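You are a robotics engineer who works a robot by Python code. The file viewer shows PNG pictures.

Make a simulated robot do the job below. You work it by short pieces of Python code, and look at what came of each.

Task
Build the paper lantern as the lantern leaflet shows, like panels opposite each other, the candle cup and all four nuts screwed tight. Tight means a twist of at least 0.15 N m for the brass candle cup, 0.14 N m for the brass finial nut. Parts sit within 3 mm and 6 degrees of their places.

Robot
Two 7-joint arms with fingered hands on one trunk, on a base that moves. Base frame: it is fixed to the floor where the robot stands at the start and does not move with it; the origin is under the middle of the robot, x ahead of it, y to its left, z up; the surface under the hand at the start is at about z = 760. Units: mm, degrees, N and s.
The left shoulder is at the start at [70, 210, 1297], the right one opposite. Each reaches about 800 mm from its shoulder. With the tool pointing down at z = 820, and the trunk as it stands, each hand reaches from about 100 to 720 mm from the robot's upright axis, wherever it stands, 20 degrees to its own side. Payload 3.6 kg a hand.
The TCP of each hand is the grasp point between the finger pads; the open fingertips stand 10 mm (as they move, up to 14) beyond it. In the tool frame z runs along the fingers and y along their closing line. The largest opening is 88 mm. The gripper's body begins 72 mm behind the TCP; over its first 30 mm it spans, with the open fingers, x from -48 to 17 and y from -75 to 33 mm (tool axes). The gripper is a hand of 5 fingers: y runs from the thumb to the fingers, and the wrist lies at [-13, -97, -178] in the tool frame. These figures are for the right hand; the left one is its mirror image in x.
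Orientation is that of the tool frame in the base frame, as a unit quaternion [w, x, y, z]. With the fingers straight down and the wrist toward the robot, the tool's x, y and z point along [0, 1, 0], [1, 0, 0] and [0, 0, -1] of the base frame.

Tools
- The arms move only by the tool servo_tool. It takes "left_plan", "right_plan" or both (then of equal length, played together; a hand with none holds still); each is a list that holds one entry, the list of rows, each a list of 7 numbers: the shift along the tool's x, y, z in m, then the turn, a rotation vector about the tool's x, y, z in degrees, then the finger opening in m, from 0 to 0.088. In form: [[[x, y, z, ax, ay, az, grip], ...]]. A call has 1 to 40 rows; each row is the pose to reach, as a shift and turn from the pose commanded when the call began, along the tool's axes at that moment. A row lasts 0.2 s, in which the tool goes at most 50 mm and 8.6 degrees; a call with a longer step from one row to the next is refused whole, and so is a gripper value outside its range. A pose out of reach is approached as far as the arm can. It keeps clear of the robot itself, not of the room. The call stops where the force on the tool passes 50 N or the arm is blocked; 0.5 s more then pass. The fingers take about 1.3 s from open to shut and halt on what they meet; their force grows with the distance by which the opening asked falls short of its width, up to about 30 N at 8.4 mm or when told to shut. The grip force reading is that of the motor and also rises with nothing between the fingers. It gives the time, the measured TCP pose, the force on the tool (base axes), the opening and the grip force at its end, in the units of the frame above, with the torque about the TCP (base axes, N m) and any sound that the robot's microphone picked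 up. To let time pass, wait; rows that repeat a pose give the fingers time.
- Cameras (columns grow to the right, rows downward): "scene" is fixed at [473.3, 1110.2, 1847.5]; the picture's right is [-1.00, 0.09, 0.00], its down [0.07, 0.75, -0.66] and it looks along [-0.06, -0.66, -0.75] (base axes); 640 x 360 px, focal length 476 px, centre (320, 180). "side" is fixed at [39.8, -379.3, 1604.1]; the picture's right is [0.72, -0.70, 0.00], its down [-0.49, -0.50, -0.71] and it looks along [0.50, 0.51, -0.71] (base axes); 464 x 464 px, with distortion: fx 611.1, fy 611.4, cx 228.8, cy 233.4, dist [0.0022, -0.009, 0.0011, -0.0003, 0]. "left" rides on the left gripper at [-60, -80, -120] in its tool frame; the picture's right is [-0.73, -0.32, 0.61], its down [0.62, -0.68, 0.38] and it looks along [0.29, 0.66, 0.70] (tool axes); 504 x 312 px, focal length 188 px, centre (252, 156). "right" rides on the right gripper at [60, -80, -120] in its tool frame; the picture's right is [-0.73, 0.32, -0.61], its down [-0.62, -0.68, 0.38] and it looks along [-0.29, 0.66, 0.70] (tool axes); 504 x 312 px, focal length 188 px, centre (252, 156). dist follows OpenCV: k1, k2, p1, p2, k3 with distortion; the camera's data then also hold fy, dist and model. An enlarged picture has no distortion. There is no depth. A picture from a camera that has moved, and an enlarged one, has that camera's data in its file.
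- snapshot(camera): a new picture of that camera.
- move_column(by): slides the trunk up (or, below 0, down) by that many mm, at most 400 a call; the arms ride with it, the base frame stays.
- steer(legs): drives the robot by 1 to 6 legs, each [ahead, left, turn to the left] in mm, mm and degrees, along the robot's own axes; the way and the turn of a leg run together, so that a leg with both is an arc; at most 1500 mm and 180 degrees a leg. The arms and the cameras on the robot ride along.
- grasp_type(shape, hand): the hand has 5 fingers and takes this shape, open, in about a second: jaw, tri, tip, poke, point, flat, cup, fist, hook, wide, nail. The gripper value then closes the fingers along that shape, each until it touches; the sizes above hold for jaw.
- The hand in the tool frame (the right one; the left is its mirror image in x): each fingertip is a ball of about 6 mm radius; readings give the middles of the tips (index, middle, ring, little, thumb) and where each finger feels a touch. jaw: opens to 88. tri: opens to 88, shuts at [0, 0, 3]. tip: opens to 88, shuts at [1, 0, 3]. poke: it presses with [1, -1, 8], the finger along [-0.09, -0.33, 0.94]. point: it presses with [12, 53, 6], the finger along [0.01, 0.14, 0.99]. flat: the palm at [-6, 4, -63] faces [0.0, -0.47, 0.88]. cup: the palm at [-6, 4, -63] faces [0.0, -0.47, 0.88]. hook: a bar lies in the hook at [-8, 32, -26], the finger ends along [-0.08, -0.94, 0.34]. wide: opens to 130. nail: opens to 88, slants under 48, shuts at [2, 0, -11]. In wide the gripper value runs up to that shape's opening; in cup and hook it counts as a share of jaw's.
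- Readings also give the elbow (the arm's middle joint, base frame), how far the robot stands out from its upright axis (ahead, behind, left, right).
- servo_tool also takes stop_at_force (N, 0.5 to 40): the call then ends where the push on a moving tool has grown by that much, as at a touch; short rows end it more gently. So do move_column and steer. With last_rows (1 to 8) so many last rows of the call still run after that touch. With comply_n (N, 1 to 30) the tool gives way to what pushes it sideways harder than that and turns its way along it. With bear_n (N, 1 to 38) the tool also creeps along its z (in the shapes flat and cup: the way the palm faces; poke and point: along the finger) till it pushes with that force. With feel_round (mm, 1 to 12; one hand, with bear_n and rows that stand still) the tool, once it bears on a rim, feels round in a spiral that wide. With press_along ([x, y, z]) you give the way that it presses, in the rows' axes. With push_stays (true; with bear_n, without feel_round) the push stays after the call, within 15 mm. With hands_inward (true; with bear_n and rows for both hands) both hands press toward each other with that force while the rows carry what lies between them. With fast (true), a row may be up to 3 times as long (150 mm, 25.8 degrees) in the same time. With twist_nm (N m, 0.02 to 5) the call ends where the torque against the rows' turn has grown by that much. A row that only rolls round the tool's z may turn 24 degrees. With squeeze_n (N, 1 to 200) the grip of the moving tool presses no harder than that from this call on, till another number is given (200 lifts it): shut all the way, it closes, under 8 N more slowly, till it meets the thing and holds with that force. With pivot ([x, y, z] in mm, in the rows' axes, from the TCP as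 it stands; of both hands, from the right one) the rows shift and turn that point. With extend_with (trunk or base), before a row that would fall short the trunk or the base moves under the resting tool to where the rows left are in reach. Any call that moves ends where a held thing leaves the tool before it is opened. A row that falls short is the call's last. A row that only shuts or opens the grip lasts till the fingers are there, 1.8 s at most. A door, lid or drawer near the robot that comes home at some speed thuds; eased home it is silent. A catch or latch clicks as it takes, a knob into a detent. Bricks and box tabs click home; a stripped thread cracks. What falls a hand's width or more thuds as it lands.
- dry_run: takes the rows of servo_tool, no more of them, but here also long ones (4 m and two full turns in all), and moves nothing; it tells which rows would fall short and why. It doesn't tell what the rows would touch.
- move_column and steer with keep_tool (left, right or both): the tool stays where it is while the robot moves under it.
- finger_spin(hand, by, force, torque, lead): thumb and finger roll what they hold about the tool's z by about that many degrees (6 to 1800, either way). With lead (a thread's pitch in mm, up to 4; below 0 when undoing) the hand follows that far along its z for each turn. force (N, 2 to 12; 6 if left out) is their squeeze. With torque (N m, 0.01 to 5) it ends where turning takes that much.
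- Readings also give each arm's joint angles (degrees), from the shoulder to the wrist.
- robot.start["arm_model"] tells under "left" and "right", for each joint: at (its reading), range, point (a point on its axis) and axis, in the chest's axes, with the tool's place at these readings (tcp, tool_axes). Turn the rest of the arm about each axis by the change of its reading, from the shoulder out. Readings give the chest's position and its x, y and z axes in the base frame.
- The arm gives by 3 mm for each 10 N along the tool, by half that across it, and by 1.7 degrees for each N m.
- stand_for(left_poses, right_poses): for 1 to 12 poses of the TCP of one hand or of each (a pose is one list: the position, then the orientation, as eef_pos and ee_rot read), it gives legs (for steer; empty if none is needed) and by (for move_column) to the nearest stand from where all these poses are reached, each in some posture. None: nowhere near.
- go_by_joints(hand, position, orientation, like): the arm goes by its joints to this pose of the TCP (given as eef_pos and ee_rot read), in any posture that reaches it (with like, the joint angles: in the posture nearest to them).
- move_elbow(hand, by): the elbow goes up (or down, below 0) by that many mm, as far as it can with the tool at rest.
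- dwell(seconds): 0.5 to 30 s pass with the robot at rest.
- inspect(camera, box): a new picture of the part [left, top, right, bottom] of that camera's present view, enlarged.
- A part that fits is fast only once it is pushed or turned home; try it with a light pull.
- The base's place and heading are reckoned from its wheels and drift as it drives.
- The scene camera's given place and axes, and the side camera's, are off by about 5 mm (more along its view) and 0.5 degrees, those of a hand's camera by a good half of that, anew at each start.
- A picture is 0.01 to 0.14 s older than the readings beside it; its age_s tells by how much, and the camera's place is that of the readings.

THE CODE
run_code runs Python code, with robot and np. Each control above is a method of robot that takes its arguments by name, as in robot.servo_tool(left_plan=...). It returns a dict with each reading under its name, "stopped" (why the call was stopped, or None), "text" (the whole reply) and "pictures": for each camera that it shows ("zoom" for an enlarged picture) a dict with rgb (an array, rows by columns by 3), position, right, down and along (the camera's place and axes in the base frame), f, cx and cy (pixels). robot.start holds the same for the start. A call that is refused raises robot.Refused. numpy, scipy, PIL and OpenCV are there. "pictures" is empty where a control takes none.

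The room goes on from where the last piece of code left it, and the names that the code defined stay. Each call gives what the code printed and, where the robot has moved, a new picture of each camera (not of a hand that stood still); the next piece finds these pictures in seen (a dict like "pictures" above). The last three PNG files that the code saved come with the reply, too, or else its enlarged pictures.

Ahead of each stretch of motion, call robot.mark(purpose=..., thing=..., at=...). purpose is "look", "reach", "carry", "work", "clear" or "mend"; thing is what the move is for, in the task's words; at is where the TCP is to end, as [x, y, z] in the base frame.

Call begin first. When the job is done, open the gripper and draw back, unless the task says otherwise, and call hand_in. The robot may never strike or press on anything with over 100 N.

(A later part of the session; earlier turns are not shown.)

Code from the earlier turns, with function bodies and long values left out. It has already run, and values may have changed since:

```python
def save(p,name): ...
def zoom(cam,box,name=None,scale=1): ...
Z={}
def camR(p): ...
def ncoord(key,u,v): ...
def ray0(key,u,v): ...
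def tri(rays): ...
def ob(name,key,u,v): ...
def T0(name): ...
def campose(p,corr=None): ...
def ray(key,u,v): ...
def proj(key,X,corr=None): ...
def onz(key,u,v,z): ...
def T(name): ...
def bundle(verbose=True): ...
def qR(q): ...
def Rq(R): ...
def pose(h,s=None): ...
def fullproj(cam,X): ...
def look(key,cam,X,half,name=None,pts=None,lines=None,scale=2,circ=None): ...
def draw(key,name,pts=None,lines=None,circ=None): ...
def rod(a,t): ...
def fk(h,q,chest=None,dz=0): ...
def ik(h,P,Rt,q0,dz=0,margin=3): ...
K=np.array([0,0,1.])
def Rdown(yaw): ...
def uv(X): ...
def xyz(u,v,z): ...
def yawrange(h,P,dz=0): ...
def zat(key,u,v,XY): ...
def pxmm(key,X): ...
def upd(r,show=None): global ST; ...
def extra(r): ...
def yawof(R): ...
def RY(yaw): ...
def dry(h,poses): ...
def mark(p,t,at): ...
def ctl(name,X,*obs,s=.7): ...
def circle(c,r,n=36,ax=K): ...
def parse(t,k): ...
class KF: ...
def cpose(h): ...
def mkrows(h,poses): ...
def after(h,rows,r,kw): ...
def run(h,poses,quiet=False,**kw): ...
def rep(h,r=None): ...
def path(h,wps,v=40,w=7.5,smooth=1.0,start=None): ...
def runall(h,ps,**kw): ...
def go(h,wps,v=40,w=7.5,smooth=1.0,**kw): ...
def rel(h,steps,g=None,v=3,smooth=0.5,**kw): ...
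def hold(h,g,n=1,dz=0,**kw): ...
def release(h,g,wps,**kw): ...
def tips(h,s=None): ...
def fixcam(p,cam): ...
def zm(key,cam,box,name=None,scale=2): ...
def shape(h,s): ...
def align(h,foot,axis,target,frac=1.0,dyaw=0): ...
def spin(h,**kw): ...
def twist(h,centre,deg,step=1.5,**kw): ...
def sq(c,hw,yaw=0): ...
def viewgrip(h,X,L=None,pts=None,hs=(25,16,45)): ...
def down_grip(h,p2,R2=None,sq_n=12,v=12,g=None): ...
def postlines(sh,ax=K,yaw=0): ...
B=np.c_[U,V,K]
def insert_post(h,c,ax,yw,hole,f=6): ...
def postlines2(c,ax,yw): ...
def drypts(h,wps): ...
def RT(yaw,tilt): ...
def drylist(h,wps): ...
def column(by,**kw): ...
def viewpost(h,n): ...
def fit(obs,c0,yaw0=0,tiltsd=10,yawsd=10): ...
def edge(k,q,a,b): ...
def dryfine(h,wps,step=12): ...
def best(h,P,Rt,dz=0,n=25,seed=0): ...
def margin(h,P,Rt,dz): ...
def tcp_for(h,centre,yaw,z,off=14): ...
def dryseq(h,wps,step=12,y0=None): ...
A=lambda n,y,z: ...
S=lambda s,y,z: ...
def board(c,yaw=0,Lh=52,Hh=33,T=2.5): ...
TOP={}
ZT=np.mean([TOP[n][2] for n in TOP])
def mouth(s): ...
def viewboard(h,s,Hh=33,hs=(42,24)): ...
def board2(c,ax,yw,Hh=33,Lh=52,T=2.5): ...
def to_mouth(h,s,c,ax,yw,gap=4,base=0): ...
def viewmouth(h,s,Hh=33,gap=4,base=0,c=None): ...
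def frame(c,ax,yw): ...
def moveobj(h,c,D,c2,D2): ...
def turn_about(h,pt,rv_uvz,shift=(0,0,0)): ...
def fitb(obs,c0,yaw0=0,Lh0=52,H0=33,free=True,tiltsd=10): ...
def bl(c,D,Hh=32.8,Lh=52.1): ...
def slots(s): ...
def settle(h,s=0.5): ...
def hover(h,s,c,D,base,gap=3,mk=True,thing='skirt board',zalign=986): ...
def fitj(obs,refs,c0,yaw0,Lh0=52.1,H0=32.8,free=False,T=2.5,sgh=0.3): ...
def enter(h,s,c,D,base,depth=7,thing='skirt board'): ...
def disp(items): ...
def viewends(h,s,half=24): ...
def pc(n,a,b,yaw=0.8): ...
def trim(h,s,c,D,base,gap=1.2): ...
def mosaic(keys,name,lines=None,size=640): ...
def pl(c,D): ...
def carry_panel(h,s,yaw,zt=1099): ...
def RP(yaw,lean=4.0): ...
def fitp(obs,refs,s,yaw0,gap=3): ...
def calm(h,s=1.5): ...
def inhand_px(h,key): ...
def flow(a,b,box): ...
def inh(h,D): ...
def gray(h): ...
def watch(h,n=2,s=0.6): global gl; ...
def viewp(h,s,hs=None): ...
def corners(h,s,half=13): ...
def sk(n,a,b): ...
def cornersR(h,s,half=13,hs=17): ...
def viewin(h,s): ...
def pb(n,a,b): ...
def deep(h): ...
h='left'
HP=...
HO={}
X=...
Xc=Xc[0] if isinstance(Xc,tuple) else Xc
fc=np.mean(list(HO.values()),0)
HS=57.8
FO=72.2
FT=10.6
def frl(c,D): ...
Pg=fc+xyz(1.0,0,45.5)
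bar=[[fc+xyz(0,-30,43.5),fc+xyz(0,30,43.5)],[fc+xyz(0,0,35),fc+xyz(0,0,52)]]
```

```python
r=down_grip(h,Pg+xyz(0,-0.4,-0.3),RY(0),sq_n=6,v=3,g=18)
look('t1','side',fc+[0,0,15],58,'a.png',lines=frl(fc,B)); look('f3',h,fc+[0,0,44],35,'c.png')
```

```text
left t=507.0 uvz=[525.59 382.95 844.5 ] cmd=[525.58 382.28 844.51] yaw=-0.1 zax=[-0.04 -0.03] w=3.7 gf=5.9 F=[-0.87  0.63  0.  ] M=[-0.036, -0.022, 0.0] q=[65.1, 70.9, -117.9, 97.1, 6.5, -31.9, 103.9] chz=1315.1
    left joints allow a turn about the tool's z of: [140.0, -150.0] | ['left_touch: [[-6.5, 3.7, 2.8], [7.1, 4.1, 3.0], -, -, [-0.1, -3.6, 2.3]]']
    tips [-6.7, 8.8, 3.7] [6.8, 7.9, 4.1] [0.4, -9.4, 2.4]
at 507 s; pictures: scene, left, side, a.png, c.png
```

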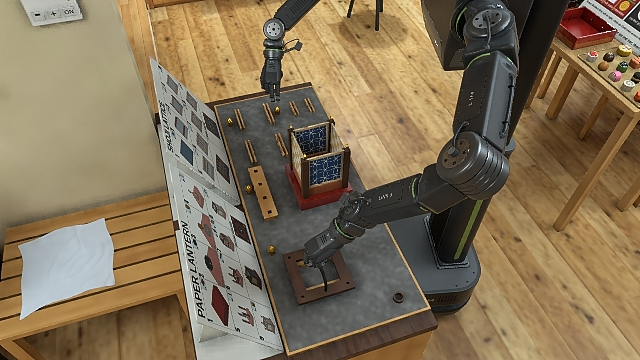

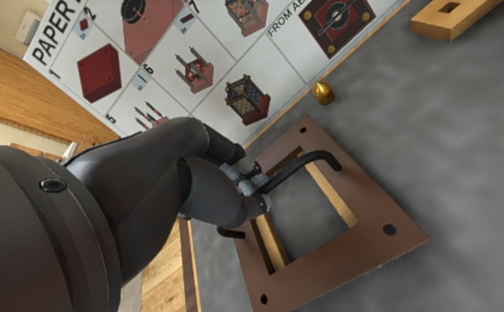

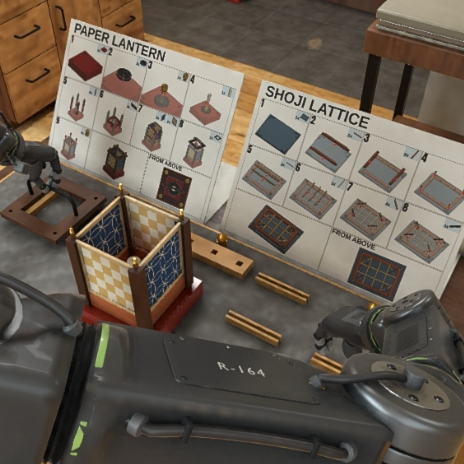

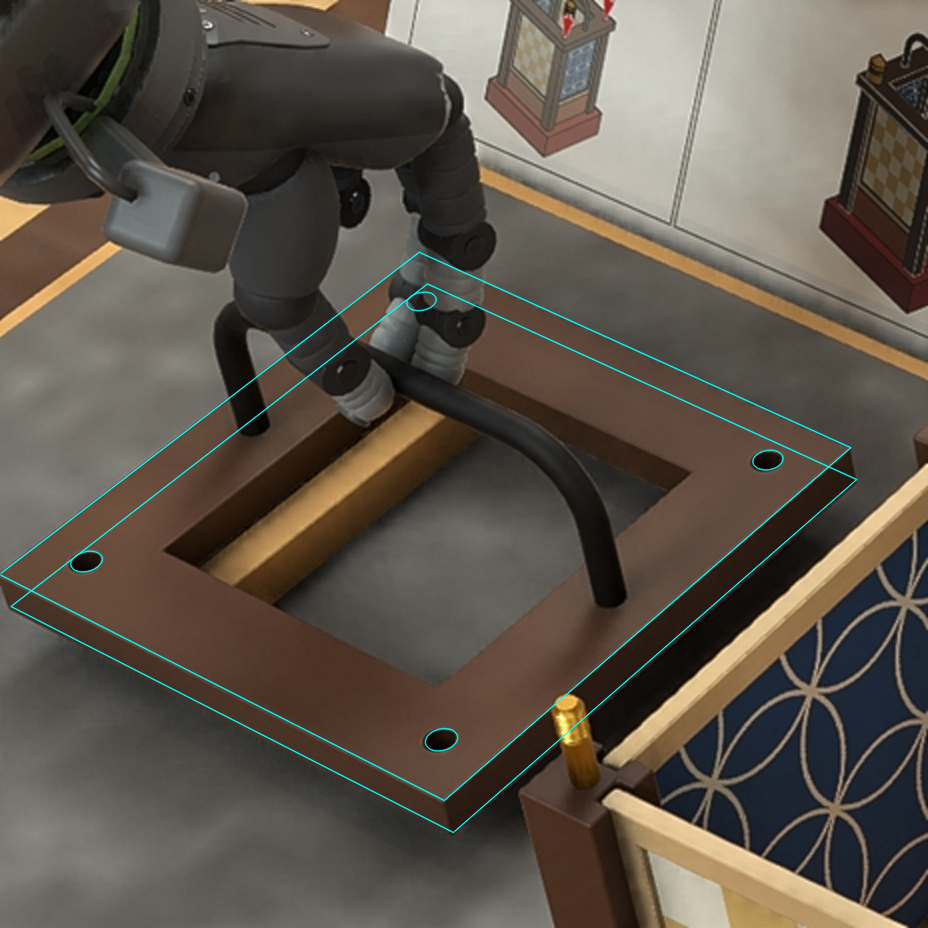

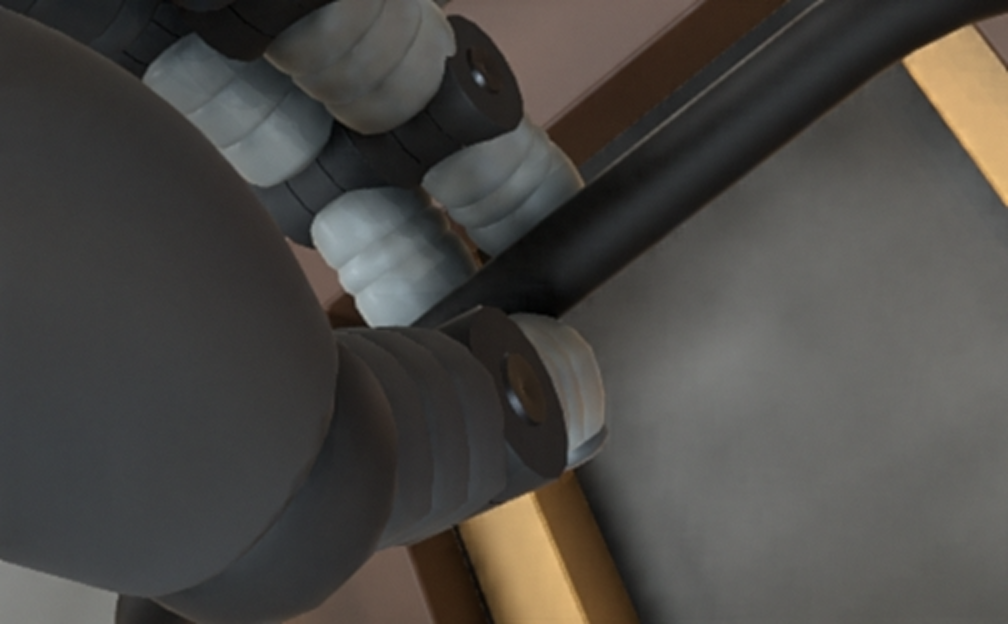

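```python
SC=np.mean(list(TOP.values()),0); print(uv(SC))
p,R=cpose(h); off=p-fc
Ph=np.r_[SC[:2],ZT+FT+9]+off
wps=[(p+[0,0,20],None,0,8),(xyz(505,350,975),RY(0),0,28),(xyz(462,265,1062),RY(0.5),0,30),(Ph+xyz(3,25,12),RY(0.8),0,28),(Ph,RY(0.8),0,10)]
ps=path(h,wps); r=dry(h,ps)
ps2=path(h,[(Ph-[0,0,29],None,0,6)],start=ps[-1]); r=dry(h,ps+ps2); print(uv(Ph))
```

```text
[428.5   96.39 980.75]
dry 21 : every row is in reach | left fingertips at the last pose, as now bent (base frame): [[403.0, 193.0, 1040.0], [400.0, 207.0, 1041.0], [382.0, 217.0, 1098.0], [380.0, 225.0, 1103.0], [385.0, 196.0, 1042.0]]
dry 28 : every row is in reach | left fingertips at the last pose, as now bent (base frame): [[403.0, 193.0, 1011.0], [400.0, 207.0, 1012.0], [382.0, 217.0, 1069.0], [380.0, 225.0, 1074.0], [385.0, 196.0, 1013.0]]
[ 429.51   96.65 1045.54]
at 507 s; pictures: scene, side
```

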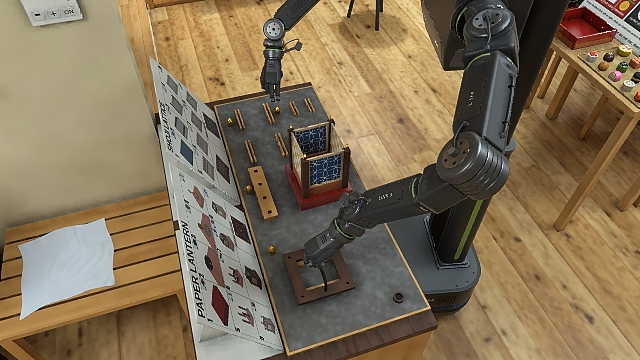

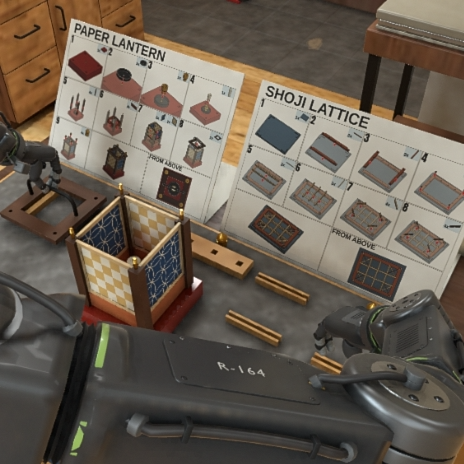

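```python
Ph=np.r_[SC[:2],ZT+FT+15]+off
wps=[(p+[0,0,20],None,0,8),(xyz(505,350,975),RY(0),0,28),(xyz(462,265,1068),RY(0.5),0,30),(Ph+xyz(3,25,10),RY(0.8),0,28),(Ph,RY(0.8),0,10)]
ps=path(h,wps)
mark('carry','top frame',Ph)
r=run(h,ps)
def viewf(z,L=None):
    X=np.r_[SC[:2],z]
    look('t1','side',X,76,'a.png',lines=L); look('t2','scene',X,38,'b.png',lines=L); look('t3','left',X,125,'c.png',lines=L)
viewf(1000)
```

```text
left t=512.8 uvz=[ 429.93   97.99 1050.6 ] cmd=[ 429.75   97.28 1051.04] yaw=0.9 zax=[0.04 0.02] w=3.2 gf=6.1 F=[-1.26 -0.1  -1.8 ] M=[0.019, -0.005, -0.01] q=[111.3, 28.1, -131.4, 135.3, 48.2, -77.2, 131.8] chz=1314.0
    left joints allow a turn about the tool's z of: [70.0, -80.0] | ['left_touch: [[-8.4, 2.8, 3.4], [8.2, 3.1, 2.2], -, -, [-0.1, -4.5, 3.0]]']
at 513 s; pictures: scene, left, side, a.png, b.png, c.png
```

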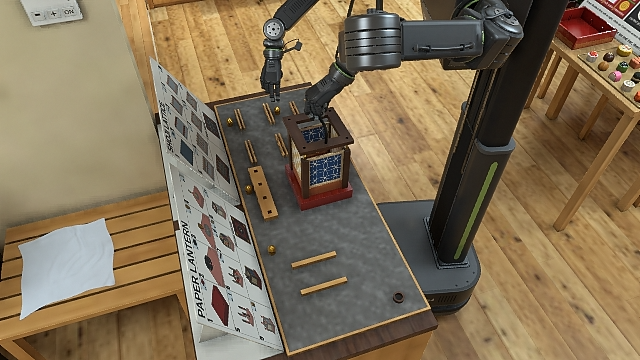

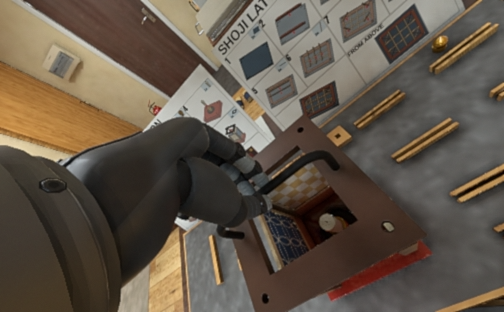

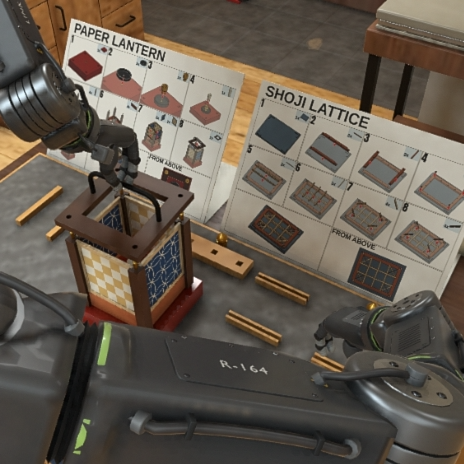

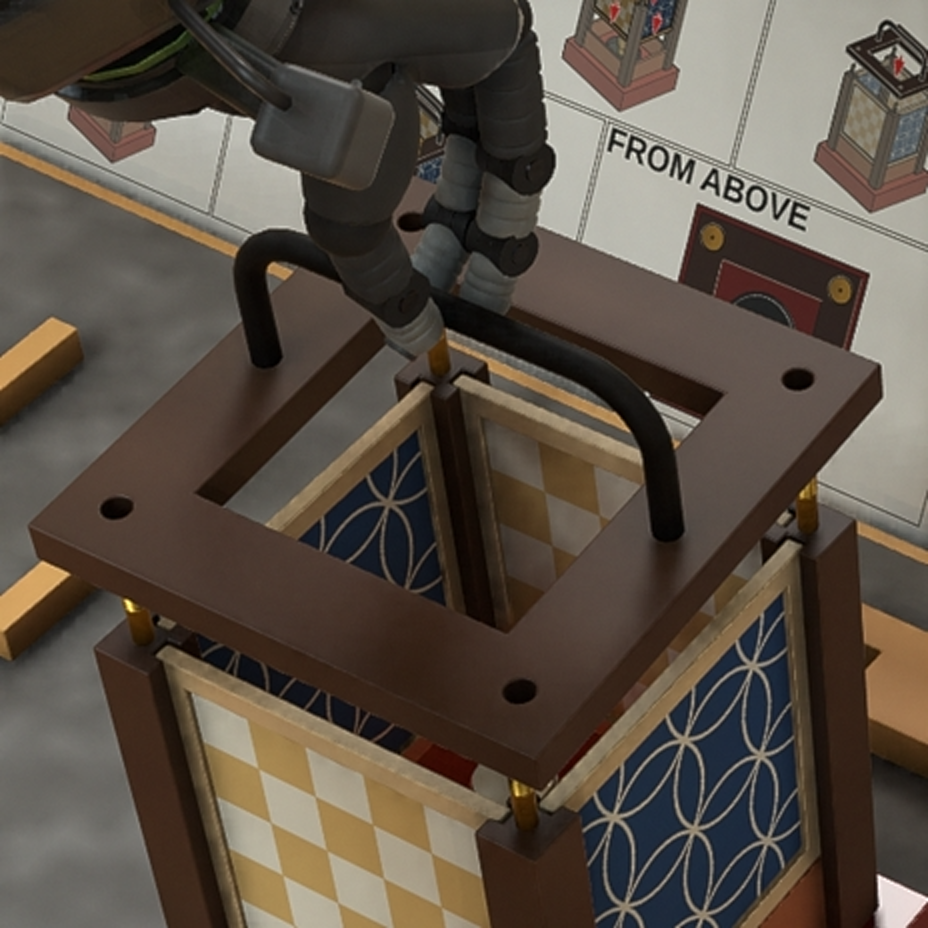

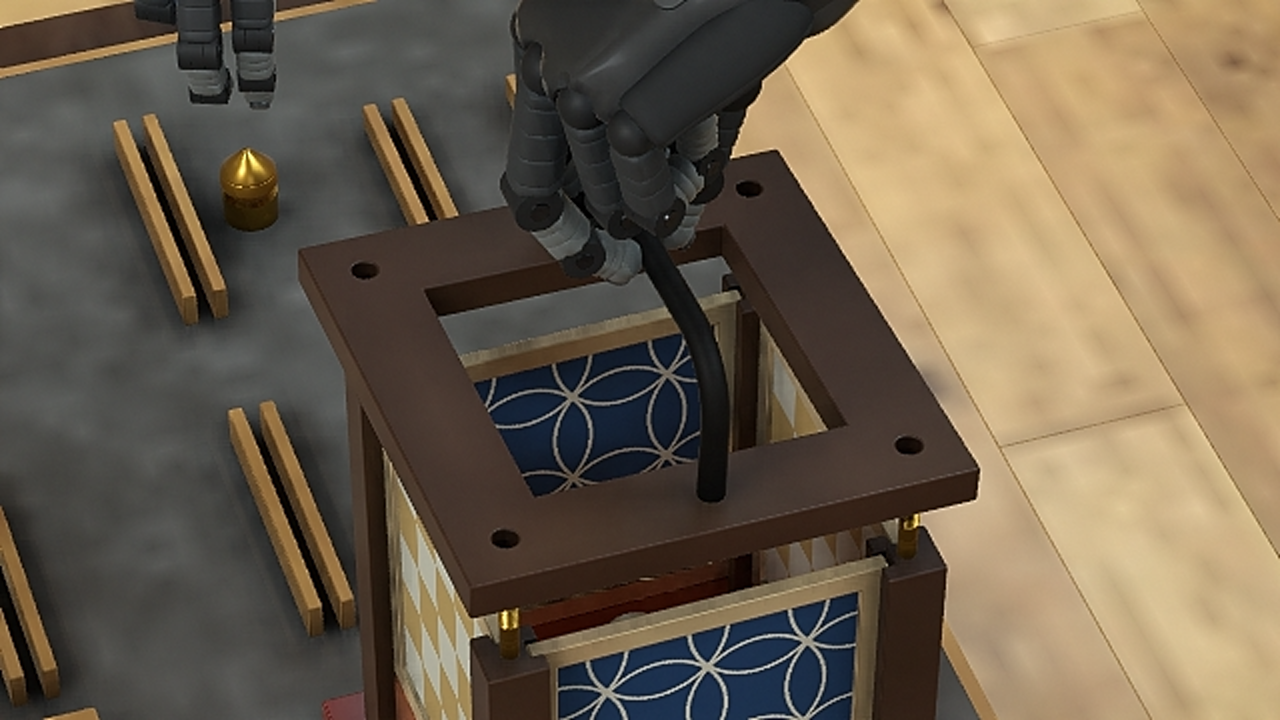

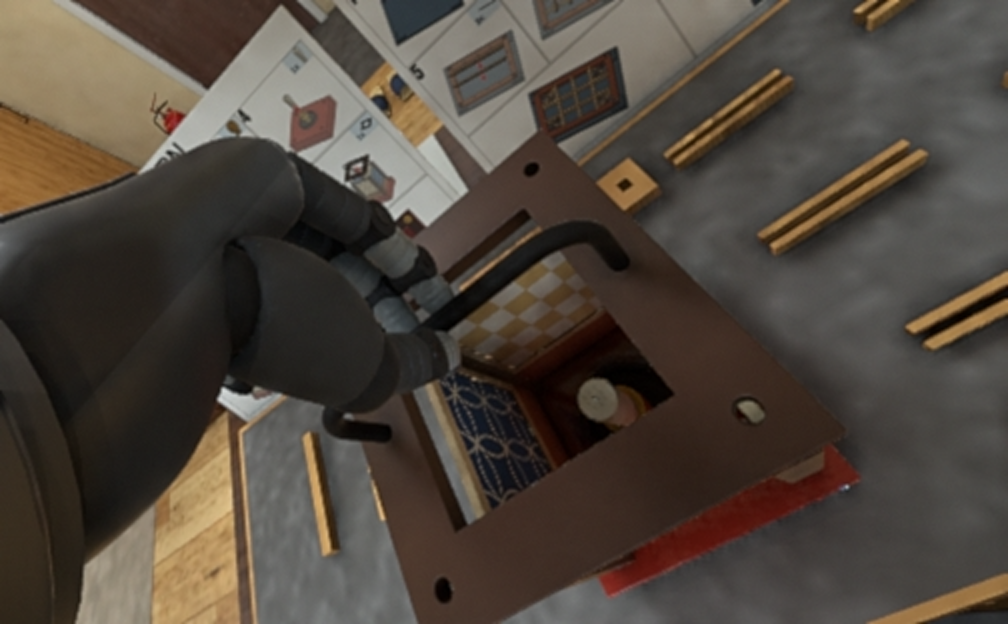

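```python
HM={'FL':(HS,HS,0),'FR':(HS,-HS,0),'NL':(-HS,HS,0),'NR':(-HS,-HS,0)}
def fitf(o1,o2,extra_=[],z=1006):
    obs=[('t1',q,HM[n]) for n,q in o1.items()]+[('t2',q,HM[n]) for n,q in o2.items()]+extra_
    c,ax,yw=fit(obs,np.r_[SC[:2],z]); D=frame(None,ax,yw)
    for n in HM:
        X=c+D@(np.array(HM[n])+[0,0,-FT]); print('  ',n,'hole bottom - stud top',uv(X-TOP[n]))
    return c,D
c,D=fitf({'FR':(798,378),'NL':(117,508),'NR':(520,691)},{'FR':(365,270),'NR':(749,188),'FL':(505,538),'NL':(909,445)})
draw('t1','a.png',lines=frl(c,D))
```

```text
fit [ 431.4    98.3  1003.94] lean [-2.32 -1.24] yaw 2.3 sd [0.12 0.17 0.16 0.16 0.16 0.1 ] res [0.1 0.  0.1 0.1 0.1 0.1 0.1]
   FL hole bottom - stud top [ 1.7   3.5  16.15]
   FR hole bottom - stud top [ 4.71  3.41 13.84]
   NL hole bottom - stud top [ 1.89  0.89 11.37]
   NR hole bottom - stud top [5.   0.76 9.06]
at 513 s; pictures: a.png
```

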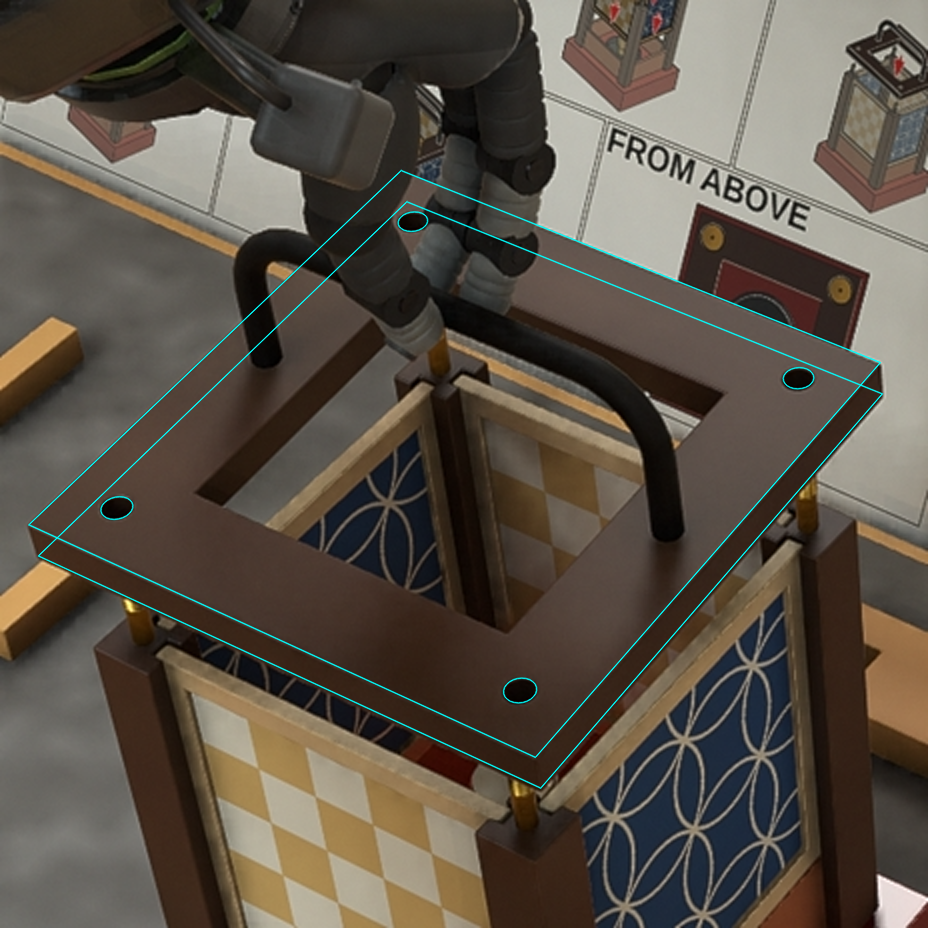

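```python
YS=0.88
p2,R2=moveobj(h,c,D,np.r_[SC[:2],ZT+FT+2.5],frame(None,K,YS)); p,R=cpose(h)
print(uv(p2)-uv(p),yawof(R2),np.degrees(uv(R2[:,2])[:2]))
mark('carry','top frame',p2)
r=go(h,[(p2+[0,0,4],R2,0,3),(p2,None,0,2.5)],w=1.2,smooth=0.5)
def viewf(z,L=None):
    X=np.r_[SC[:2],z]
    look('t1','side',X,70,'a.png',lines=L); look('t2','scene',X,31,'b.png',lines=L)
viewf(992)
```

```text
[ -0.98  -0.9  -10.06] -0.5687373278014718 [-2.31 -1.16]
left t=514.3 uvz=[ 428.53   96.89 1040.5 ] cmd=[ 428.66   96.53 1040.76] yaw=-0.6 zax=[-2.33 -1.07] w=3.1 gf=6.3 F=[ 0.48  1.94 -1.4 ] M=[-0.034, -0.012, 0.02] q=[110.1, 29.7, -131.8, 134.4, 47.4, -73.8, 129.5] chz=1314.0
    left joints allow a turn about the tool's z of: [60.0, -80.0] | ['left_touch: [[-6.8, 3.3, 3.5], [8.1, 4.2, 2.7], -, -, [0.8, -4.1, 3.5]]']
at 514 s; pictures: scene, left, side, a.png, b.png
```

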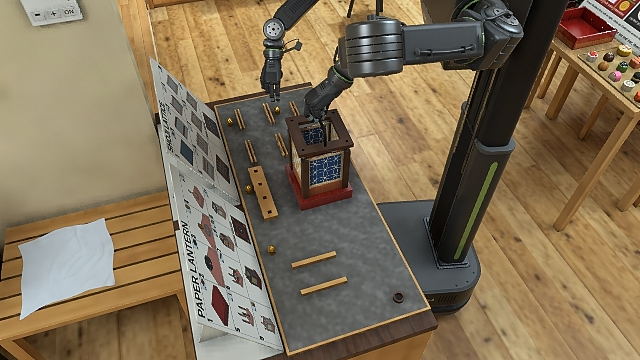

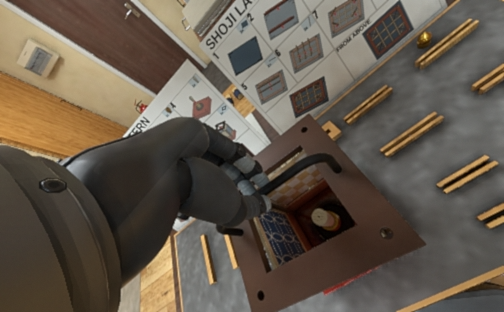

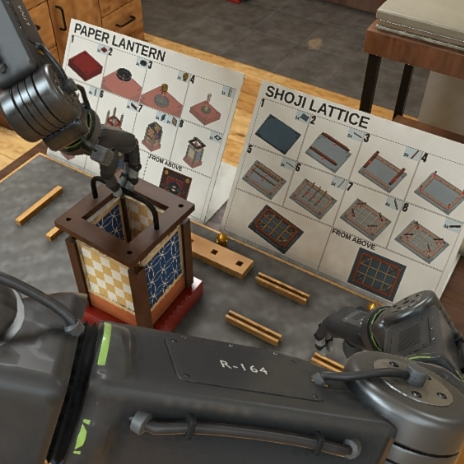

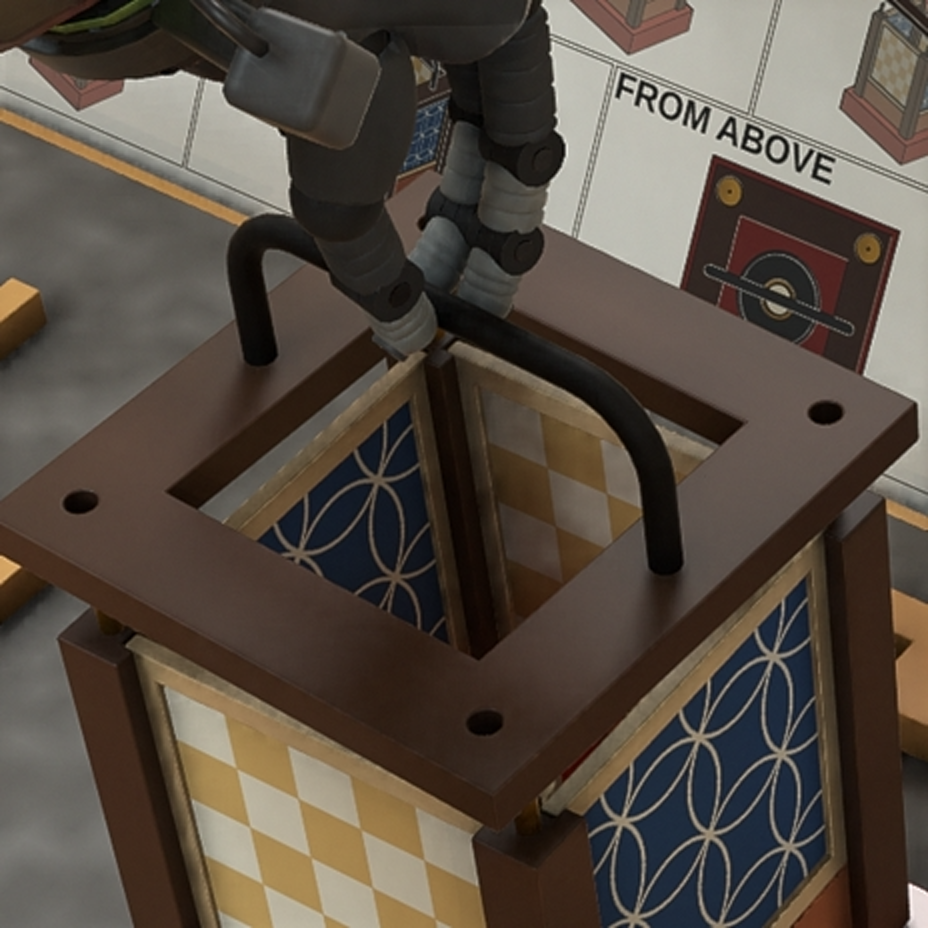

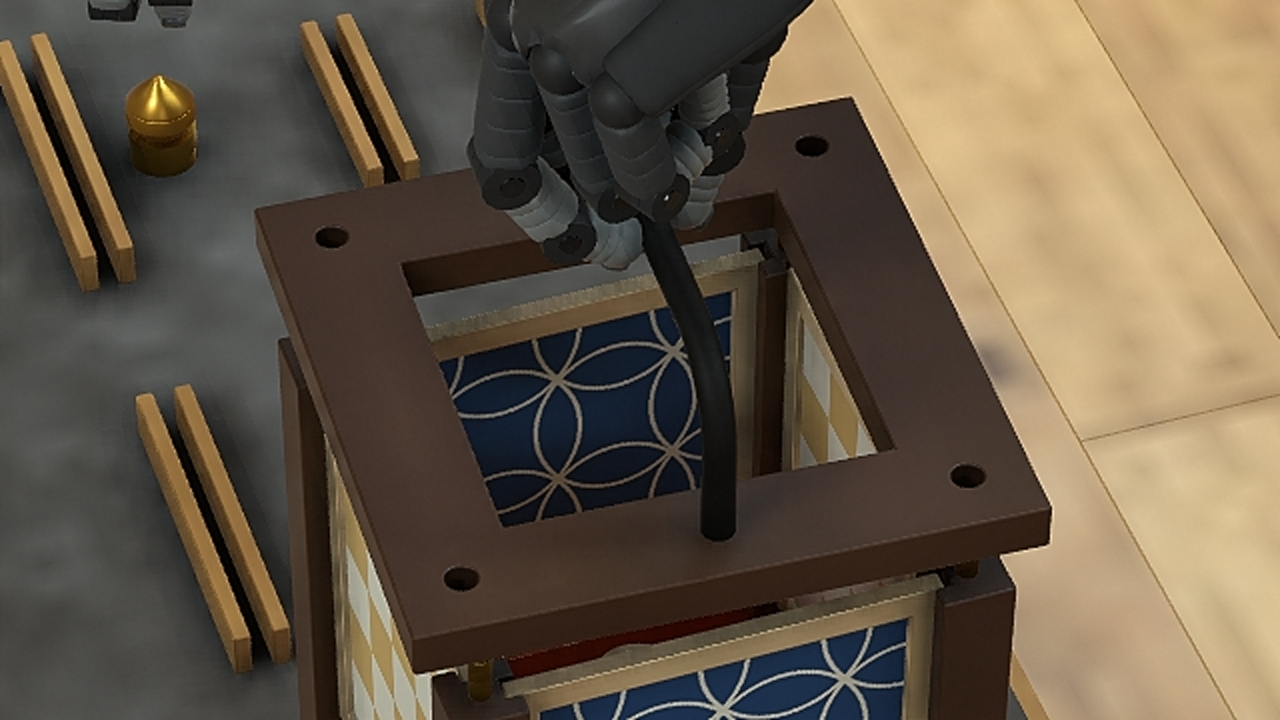

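```python
c,D=fitf({'FR':(826,412),'NL':(80,502),'NR':(485,722)},{'FR':(332,237),'NR':(812,146),'FL':(461,578),'NL':(968,475)},z=994)
draw('t1','a.png',lines=frl(c,D),pts=[pc(n,a,b) for n in TOP for a in(-8.6,8.6) for b in (-8.6,8.6)])
```

```text
fit [427.91  97.12 994.5 ] lean [ 0.21 -0.34] yaw -2.5 sd [0.12 0.17 0.16 0.16 0.16 0.1 ] res [0.1 0.2 0.1 0.  0.  0.2 0.1]
   FL hole bottom - stud top [ 2.59 -2.59  3.26]
   FR hole bottom - stud top [-4.01 -2.68  2.59]
   NL hole bottom - stud top [2.7  4.31 3.71]
   NR hole bottom - stud top [-3.81  4.17  3.04]
at 514 s; pictures: a.png
```

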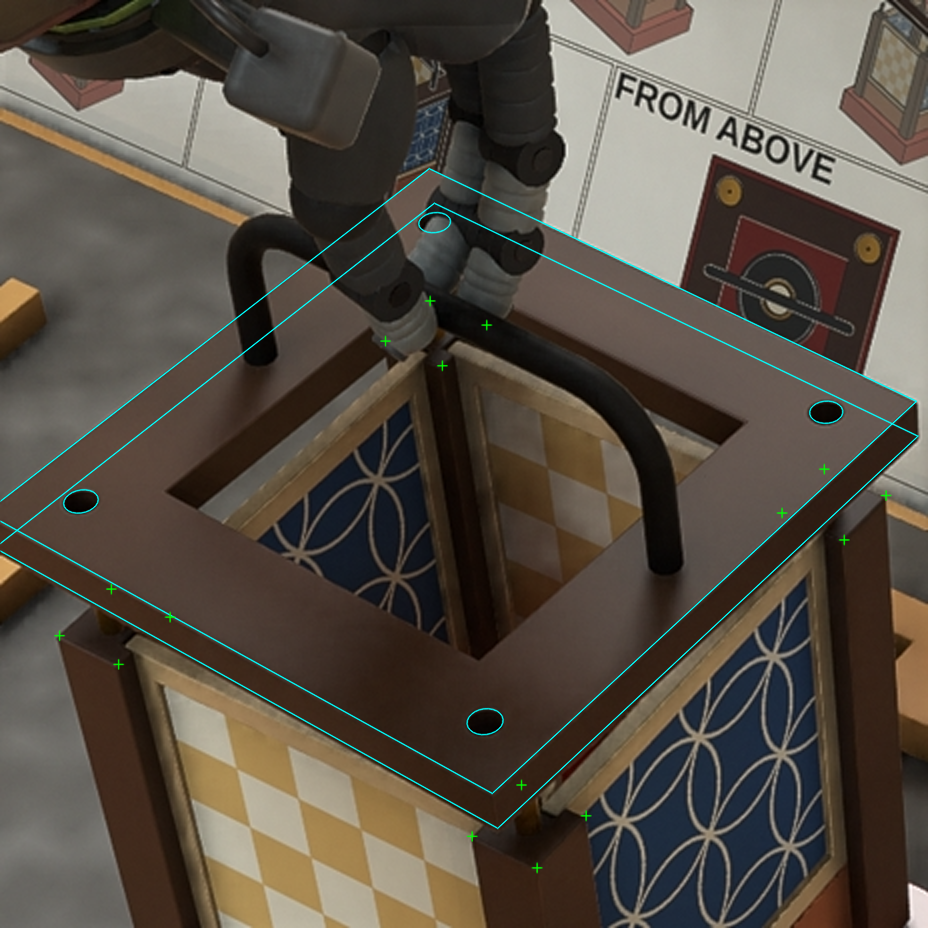

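```python
def blob(key,q,rad):
    p=Z[key]; s=p['scale']; g=p['rgb'].astype(float).sum(2)
    q=np.array(q,float)/s
    for it in range(4):
        x0,y0=int(round(q[0]-rad)),int(round(q[1]-rad)); n=int(2*rad)+1
        if x0<0 or y0<0 or x0+n>g.shape[1] or y0+n>g.shape[0]: return None
        W=g[y0:y0+n,x0:x0+n]; bg=np.median(np.r_[W[0],W[-1],W[:,0],W[:,-1]]); lo=np.percentile(W,8)
        w=np.clip((bg*0.85-W)/(0.5*(bg*0.85-lo)+1e-6),0,1)
        yy,xx=np.mgrid[y0:y0+n,x0:x0+n]
        q=np.array([(w*xx).sum(),(w*yy).sum()])/w.sum()+0.5
    return q*s
def autof(c,D,z=992,show=True):
    X=np.r_[SC[:2],z]
    look('t1','side',X,70); look('t2','scene',X,31)
    o1={n:blob('t1',proj('t1',c+D@np.array(HM[n]))[0],14) for n in('FR','NL','NR')}
    o2={n:blob('t2',proj('t2',c+D@np.array(HM[n]))[0],14) for n in HM}
    c,D=fitf(o1,o2,z=c[2])
    if show: draw('t1','a.png',lines=frl(c,D)); draw('t2','b.png',lines=frl(c,D))
    return c,D
c,D=autof(c,D,show=False)
calm(h,0.5); c,D=autof(c,D,show=False)
calm(h,0.5); c,D=autof(c,D)
```

```text
fit [427.89  97.13 994.25] lean [ 0.24 -0.28] yaw -2.5 sd [0.12 0.17 0.16 0.16 0.16 0.1 ] res [0.1 0.1 0.2 0.1 0.1 0.1 0.1]
   FL hole bottom - stud top [ 2.58 -2.6   2.92]
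   FR hole bottom - stud top [-4.04 -2.69  2.38]
   NL hole bottom - stud top [2.68 4.31 3.43]
   NR hole bottom - stud top [-3.84  4.17  2.88]
  calm [-7.5, 6.5, 2.3] [6.6, 8.3, 4.0] [0.4, -9.2, 2.8]
fit [428.51  97.55 993.89] lean [-0.4 -0.5] yaw -2.5 sd [0.12 0.17 0.16 0.16 0.16 0.1 ] res [0.1 0.1 0.2 0.1 0.1 0.1 0.1]
   FL hole bottom - stud top [ 3.34 -2.18  3.45]
   FR hole bottom - stud top [-3.33 -2.26  2.4 ]
   NL hole bottom - stud top [3.46 4.8  2.68]
   NR hole bottom - stud top [-3.12  4.67  1.63]
  calm [-7.5, 6.5, 2.3] [6.6, 8.3, 4.0] [0.4, -9.2, 2.8]
fit [428.24  97.51 993.93] lean [-0.07 -0.44] yaw -2.5 sd [0.12 0.17 0.16 0.16 0.16 0.1 ] res [0.1 0.1 0.2 0.1 0.  0.  0.1]
   FL hole bottom - stud top [ 3.   -2.22  3.08]
   FR hole bottom - stud top [-3.65 -2.3   2.19]
   NL hole bottom - stud top [3.11 4.74 2.98]
   NR hole bottom - stud top [-3.45  4.6   2.08]
at 515 s; pictures: scene, side, a.png, b.png
```

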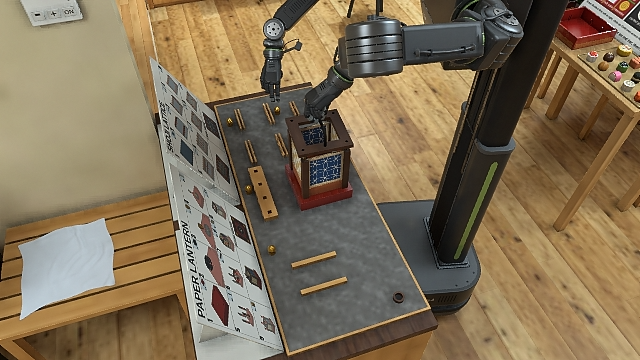

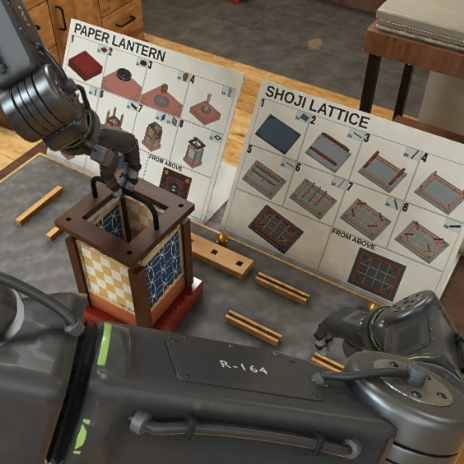

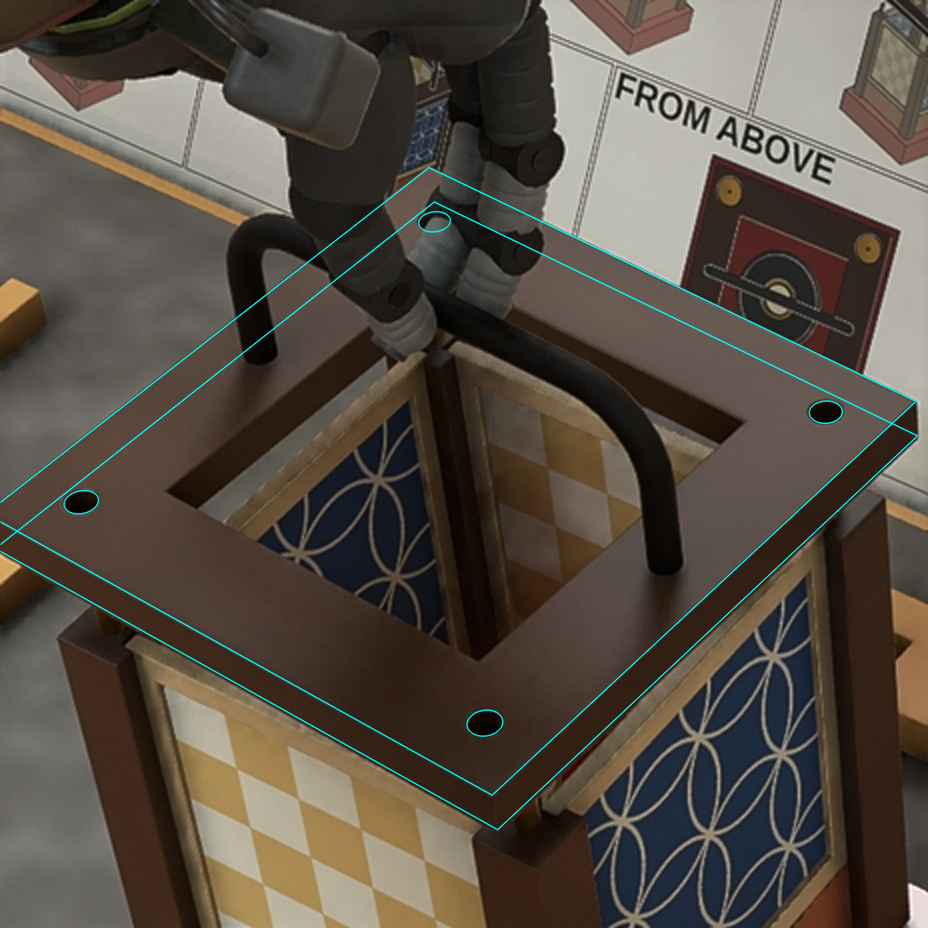

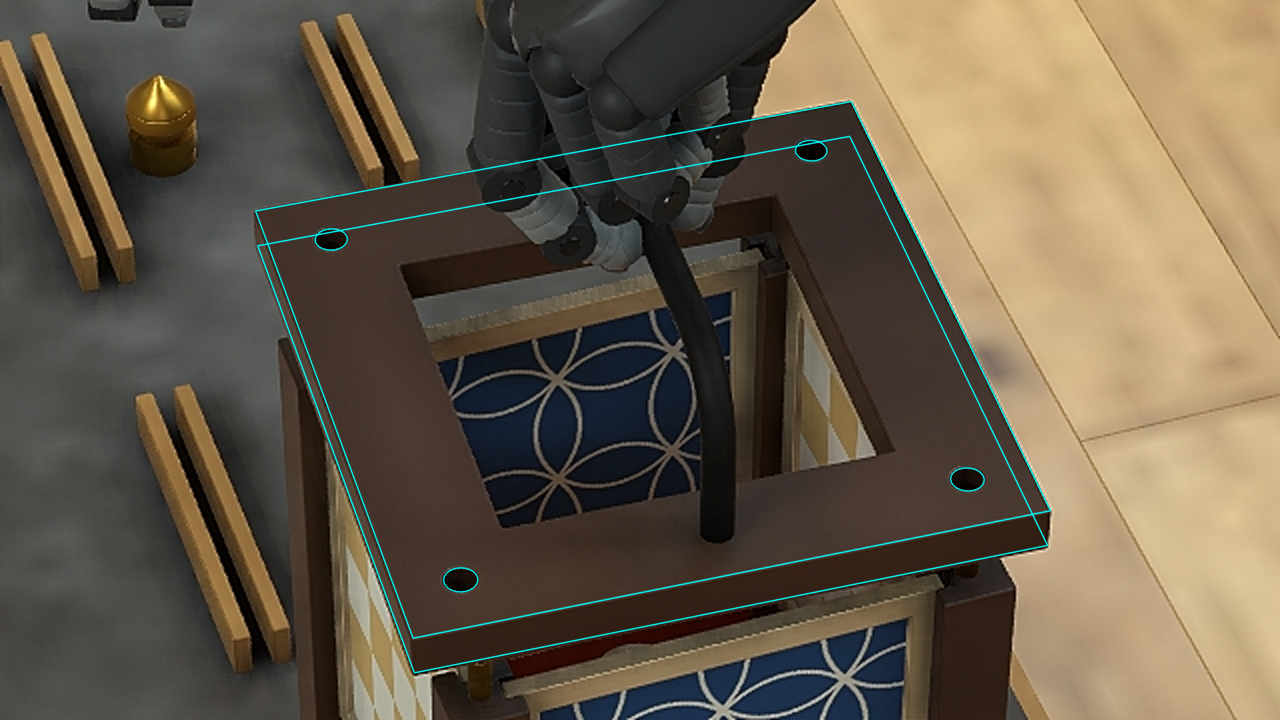

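```python
p2,R2=turn_about(h,c,(-0.3,0,3.3),(0.25,-1.1,-0.5))
mark('carry','top frame',p2)
r=go(h,[(p2,R2,0,1.5)],w=1.0,smooth=0.7)
c,D=autof(np.r_[SC[:2],c[2]-0.5],frame(None,K,YS))
```

```text
left t=516.8 uvz=[ 427.43   97.06 1040.4 ] cmd=[ 428.64   96.08 1040.15] yaw=2.7 zax=[-2.29 -1.42] w=2.1 gf=6.1 F=[-0.73  0.39 -1.5 ] M=[0.0, 0.0, -0.02] q=[109.2, 28.9, -130.8, 134.0, 48.9, -75.8, 132.3] chz=1314.0
    left joints allow a turn about the tool's z of: [70.0, -80.0] | ['left_touch: [[-7.3, 4.2, 4.4], [7.9, 4.5, 3.8], -, -, [0.3, -4.9, 2.5]]']
fit [427.09  94.96 993.37] lean [0.57 1.29] yaw 1.2 sd [0.12 0.17 0.16 0.17 0.16 0.1 ] res [0.1 0.1 0.1 0.1 0.1 0.  0.1]
   FL hole bottom - stud top [-1.9  -1.4   0.14]
   FR hole bottom - stud top [-1.2  -1.54  2.72]
   NL hole bottom - stud top [-1.87 -1.77  1.33]
   NR hole bottom - stud top [-1.07 -1.97  3.91]
at 517 s; pictures: scene, left, side, a.png, b.png
```

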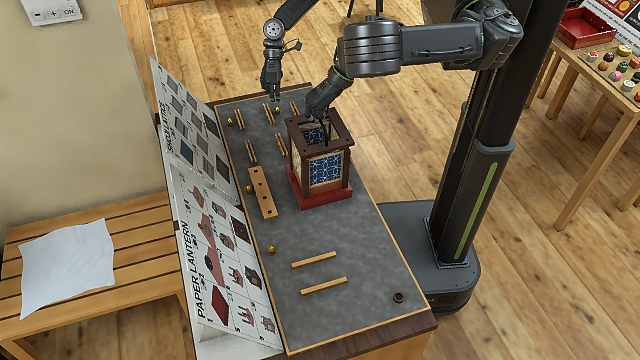

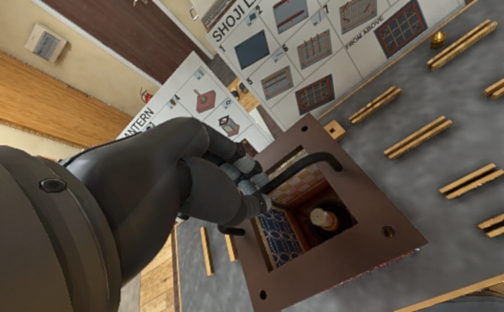

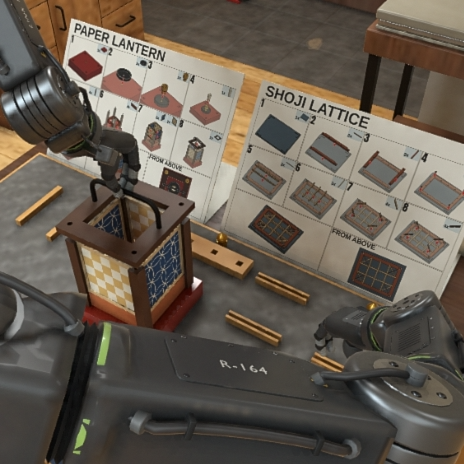

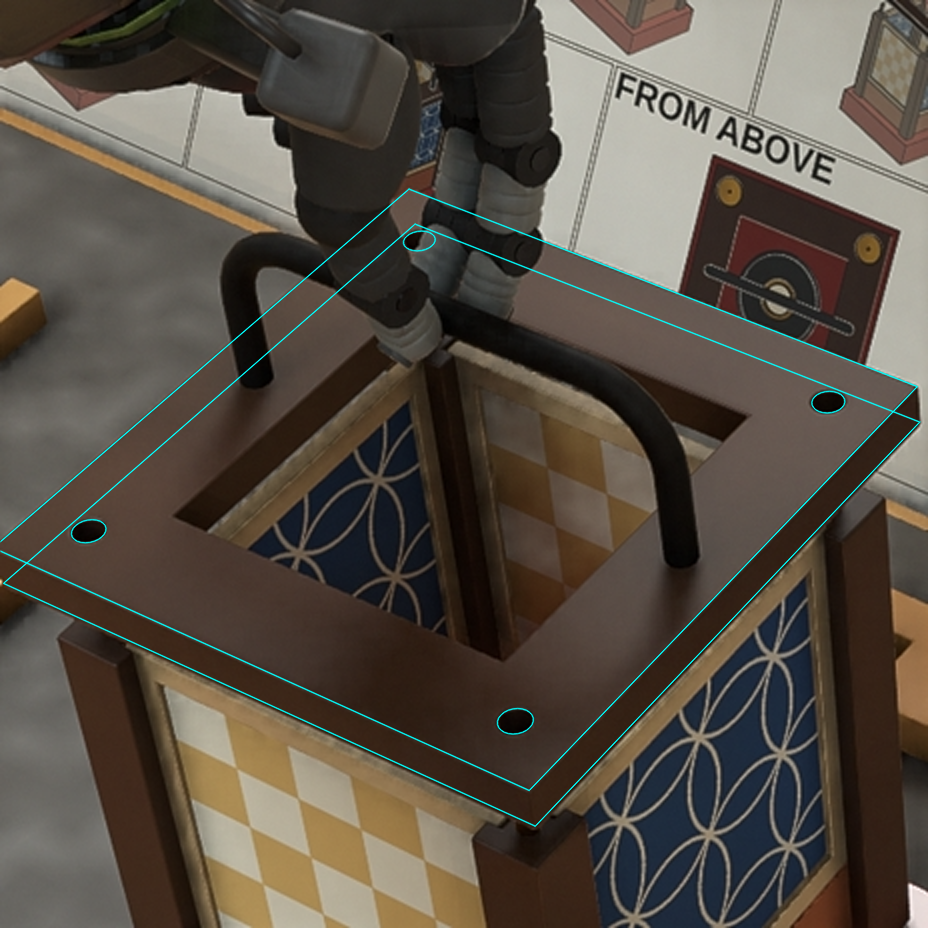

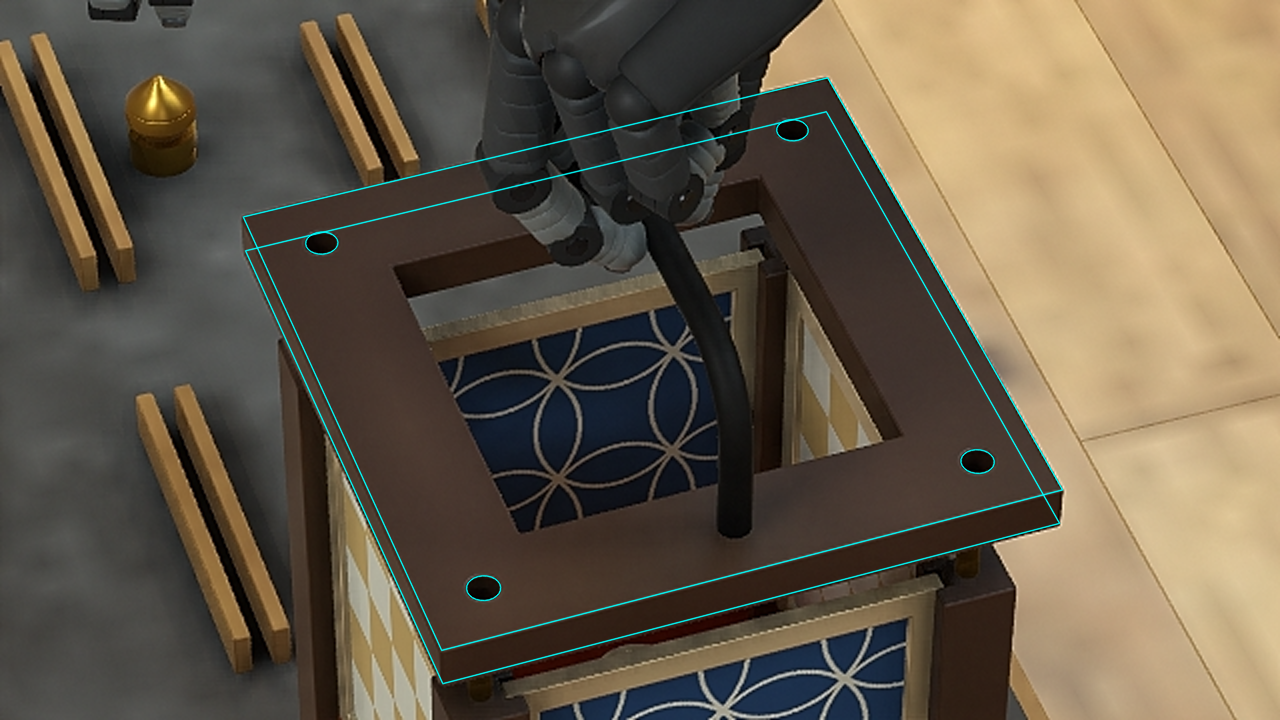

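```python
p2,R2=turn_about(h,c,(0.4,0,-0.3),(1.45,1.55,0.2))
mark('carry','top frame',p2-[0,0,6])
r=run(h,[(p2,R2,0),(p2-[0,0,0.8],R2,0),(p2-[0,0,3.2],R2,0),(p2-[0,0,6],R2,0)])
c,D=autof(np.r_[SC[:2],c[2]-5],frame(None,K,YS))
```

```text
left t=518.2 uvz=[ 430.32   97.48 1035.  ] cmd=[ 430.13   97.32 1034.45] yaw=2.4 zax=[-2.29 -0.98] w=3.2 gf=6.5 F=[-0.26 -1.48  1.5 ] M=[-0.024, -0.015, -0.04] q=[108.7, 28.8, -131.2, 133.3, 48.2, -75.7, 131.7] chz=1314.0
    left joints allow a turn about the tool's z of: [70.0, -80.0] | ['left_touch: [[-7.7, 3.9, 1.9], [7.6, 2.7, 1.8], -, -, [-1.1, -4.3, 1.3]]']
fit [429.26  96.15 992.43] lean [0.45 0.41] yaw 3.7 sd [0.12 0.17 0.16 0.17 0.16 0.1 ] res [0.2 0.2 0.5 0.2 0.1 0.2 0.8]
   FL hole bottom - stud top [-2.35  2.4   0.22]
   FR hole bottom - stud top [3.41 2.44 0.98]
   NL hole bottom - stud top [-2.11 -3.05  1.17]
   NR hole bottom - stud top [ 3.76 -3.06  1.94]
at 518 s; pictures: scene, left, side, a.png, b.png
```

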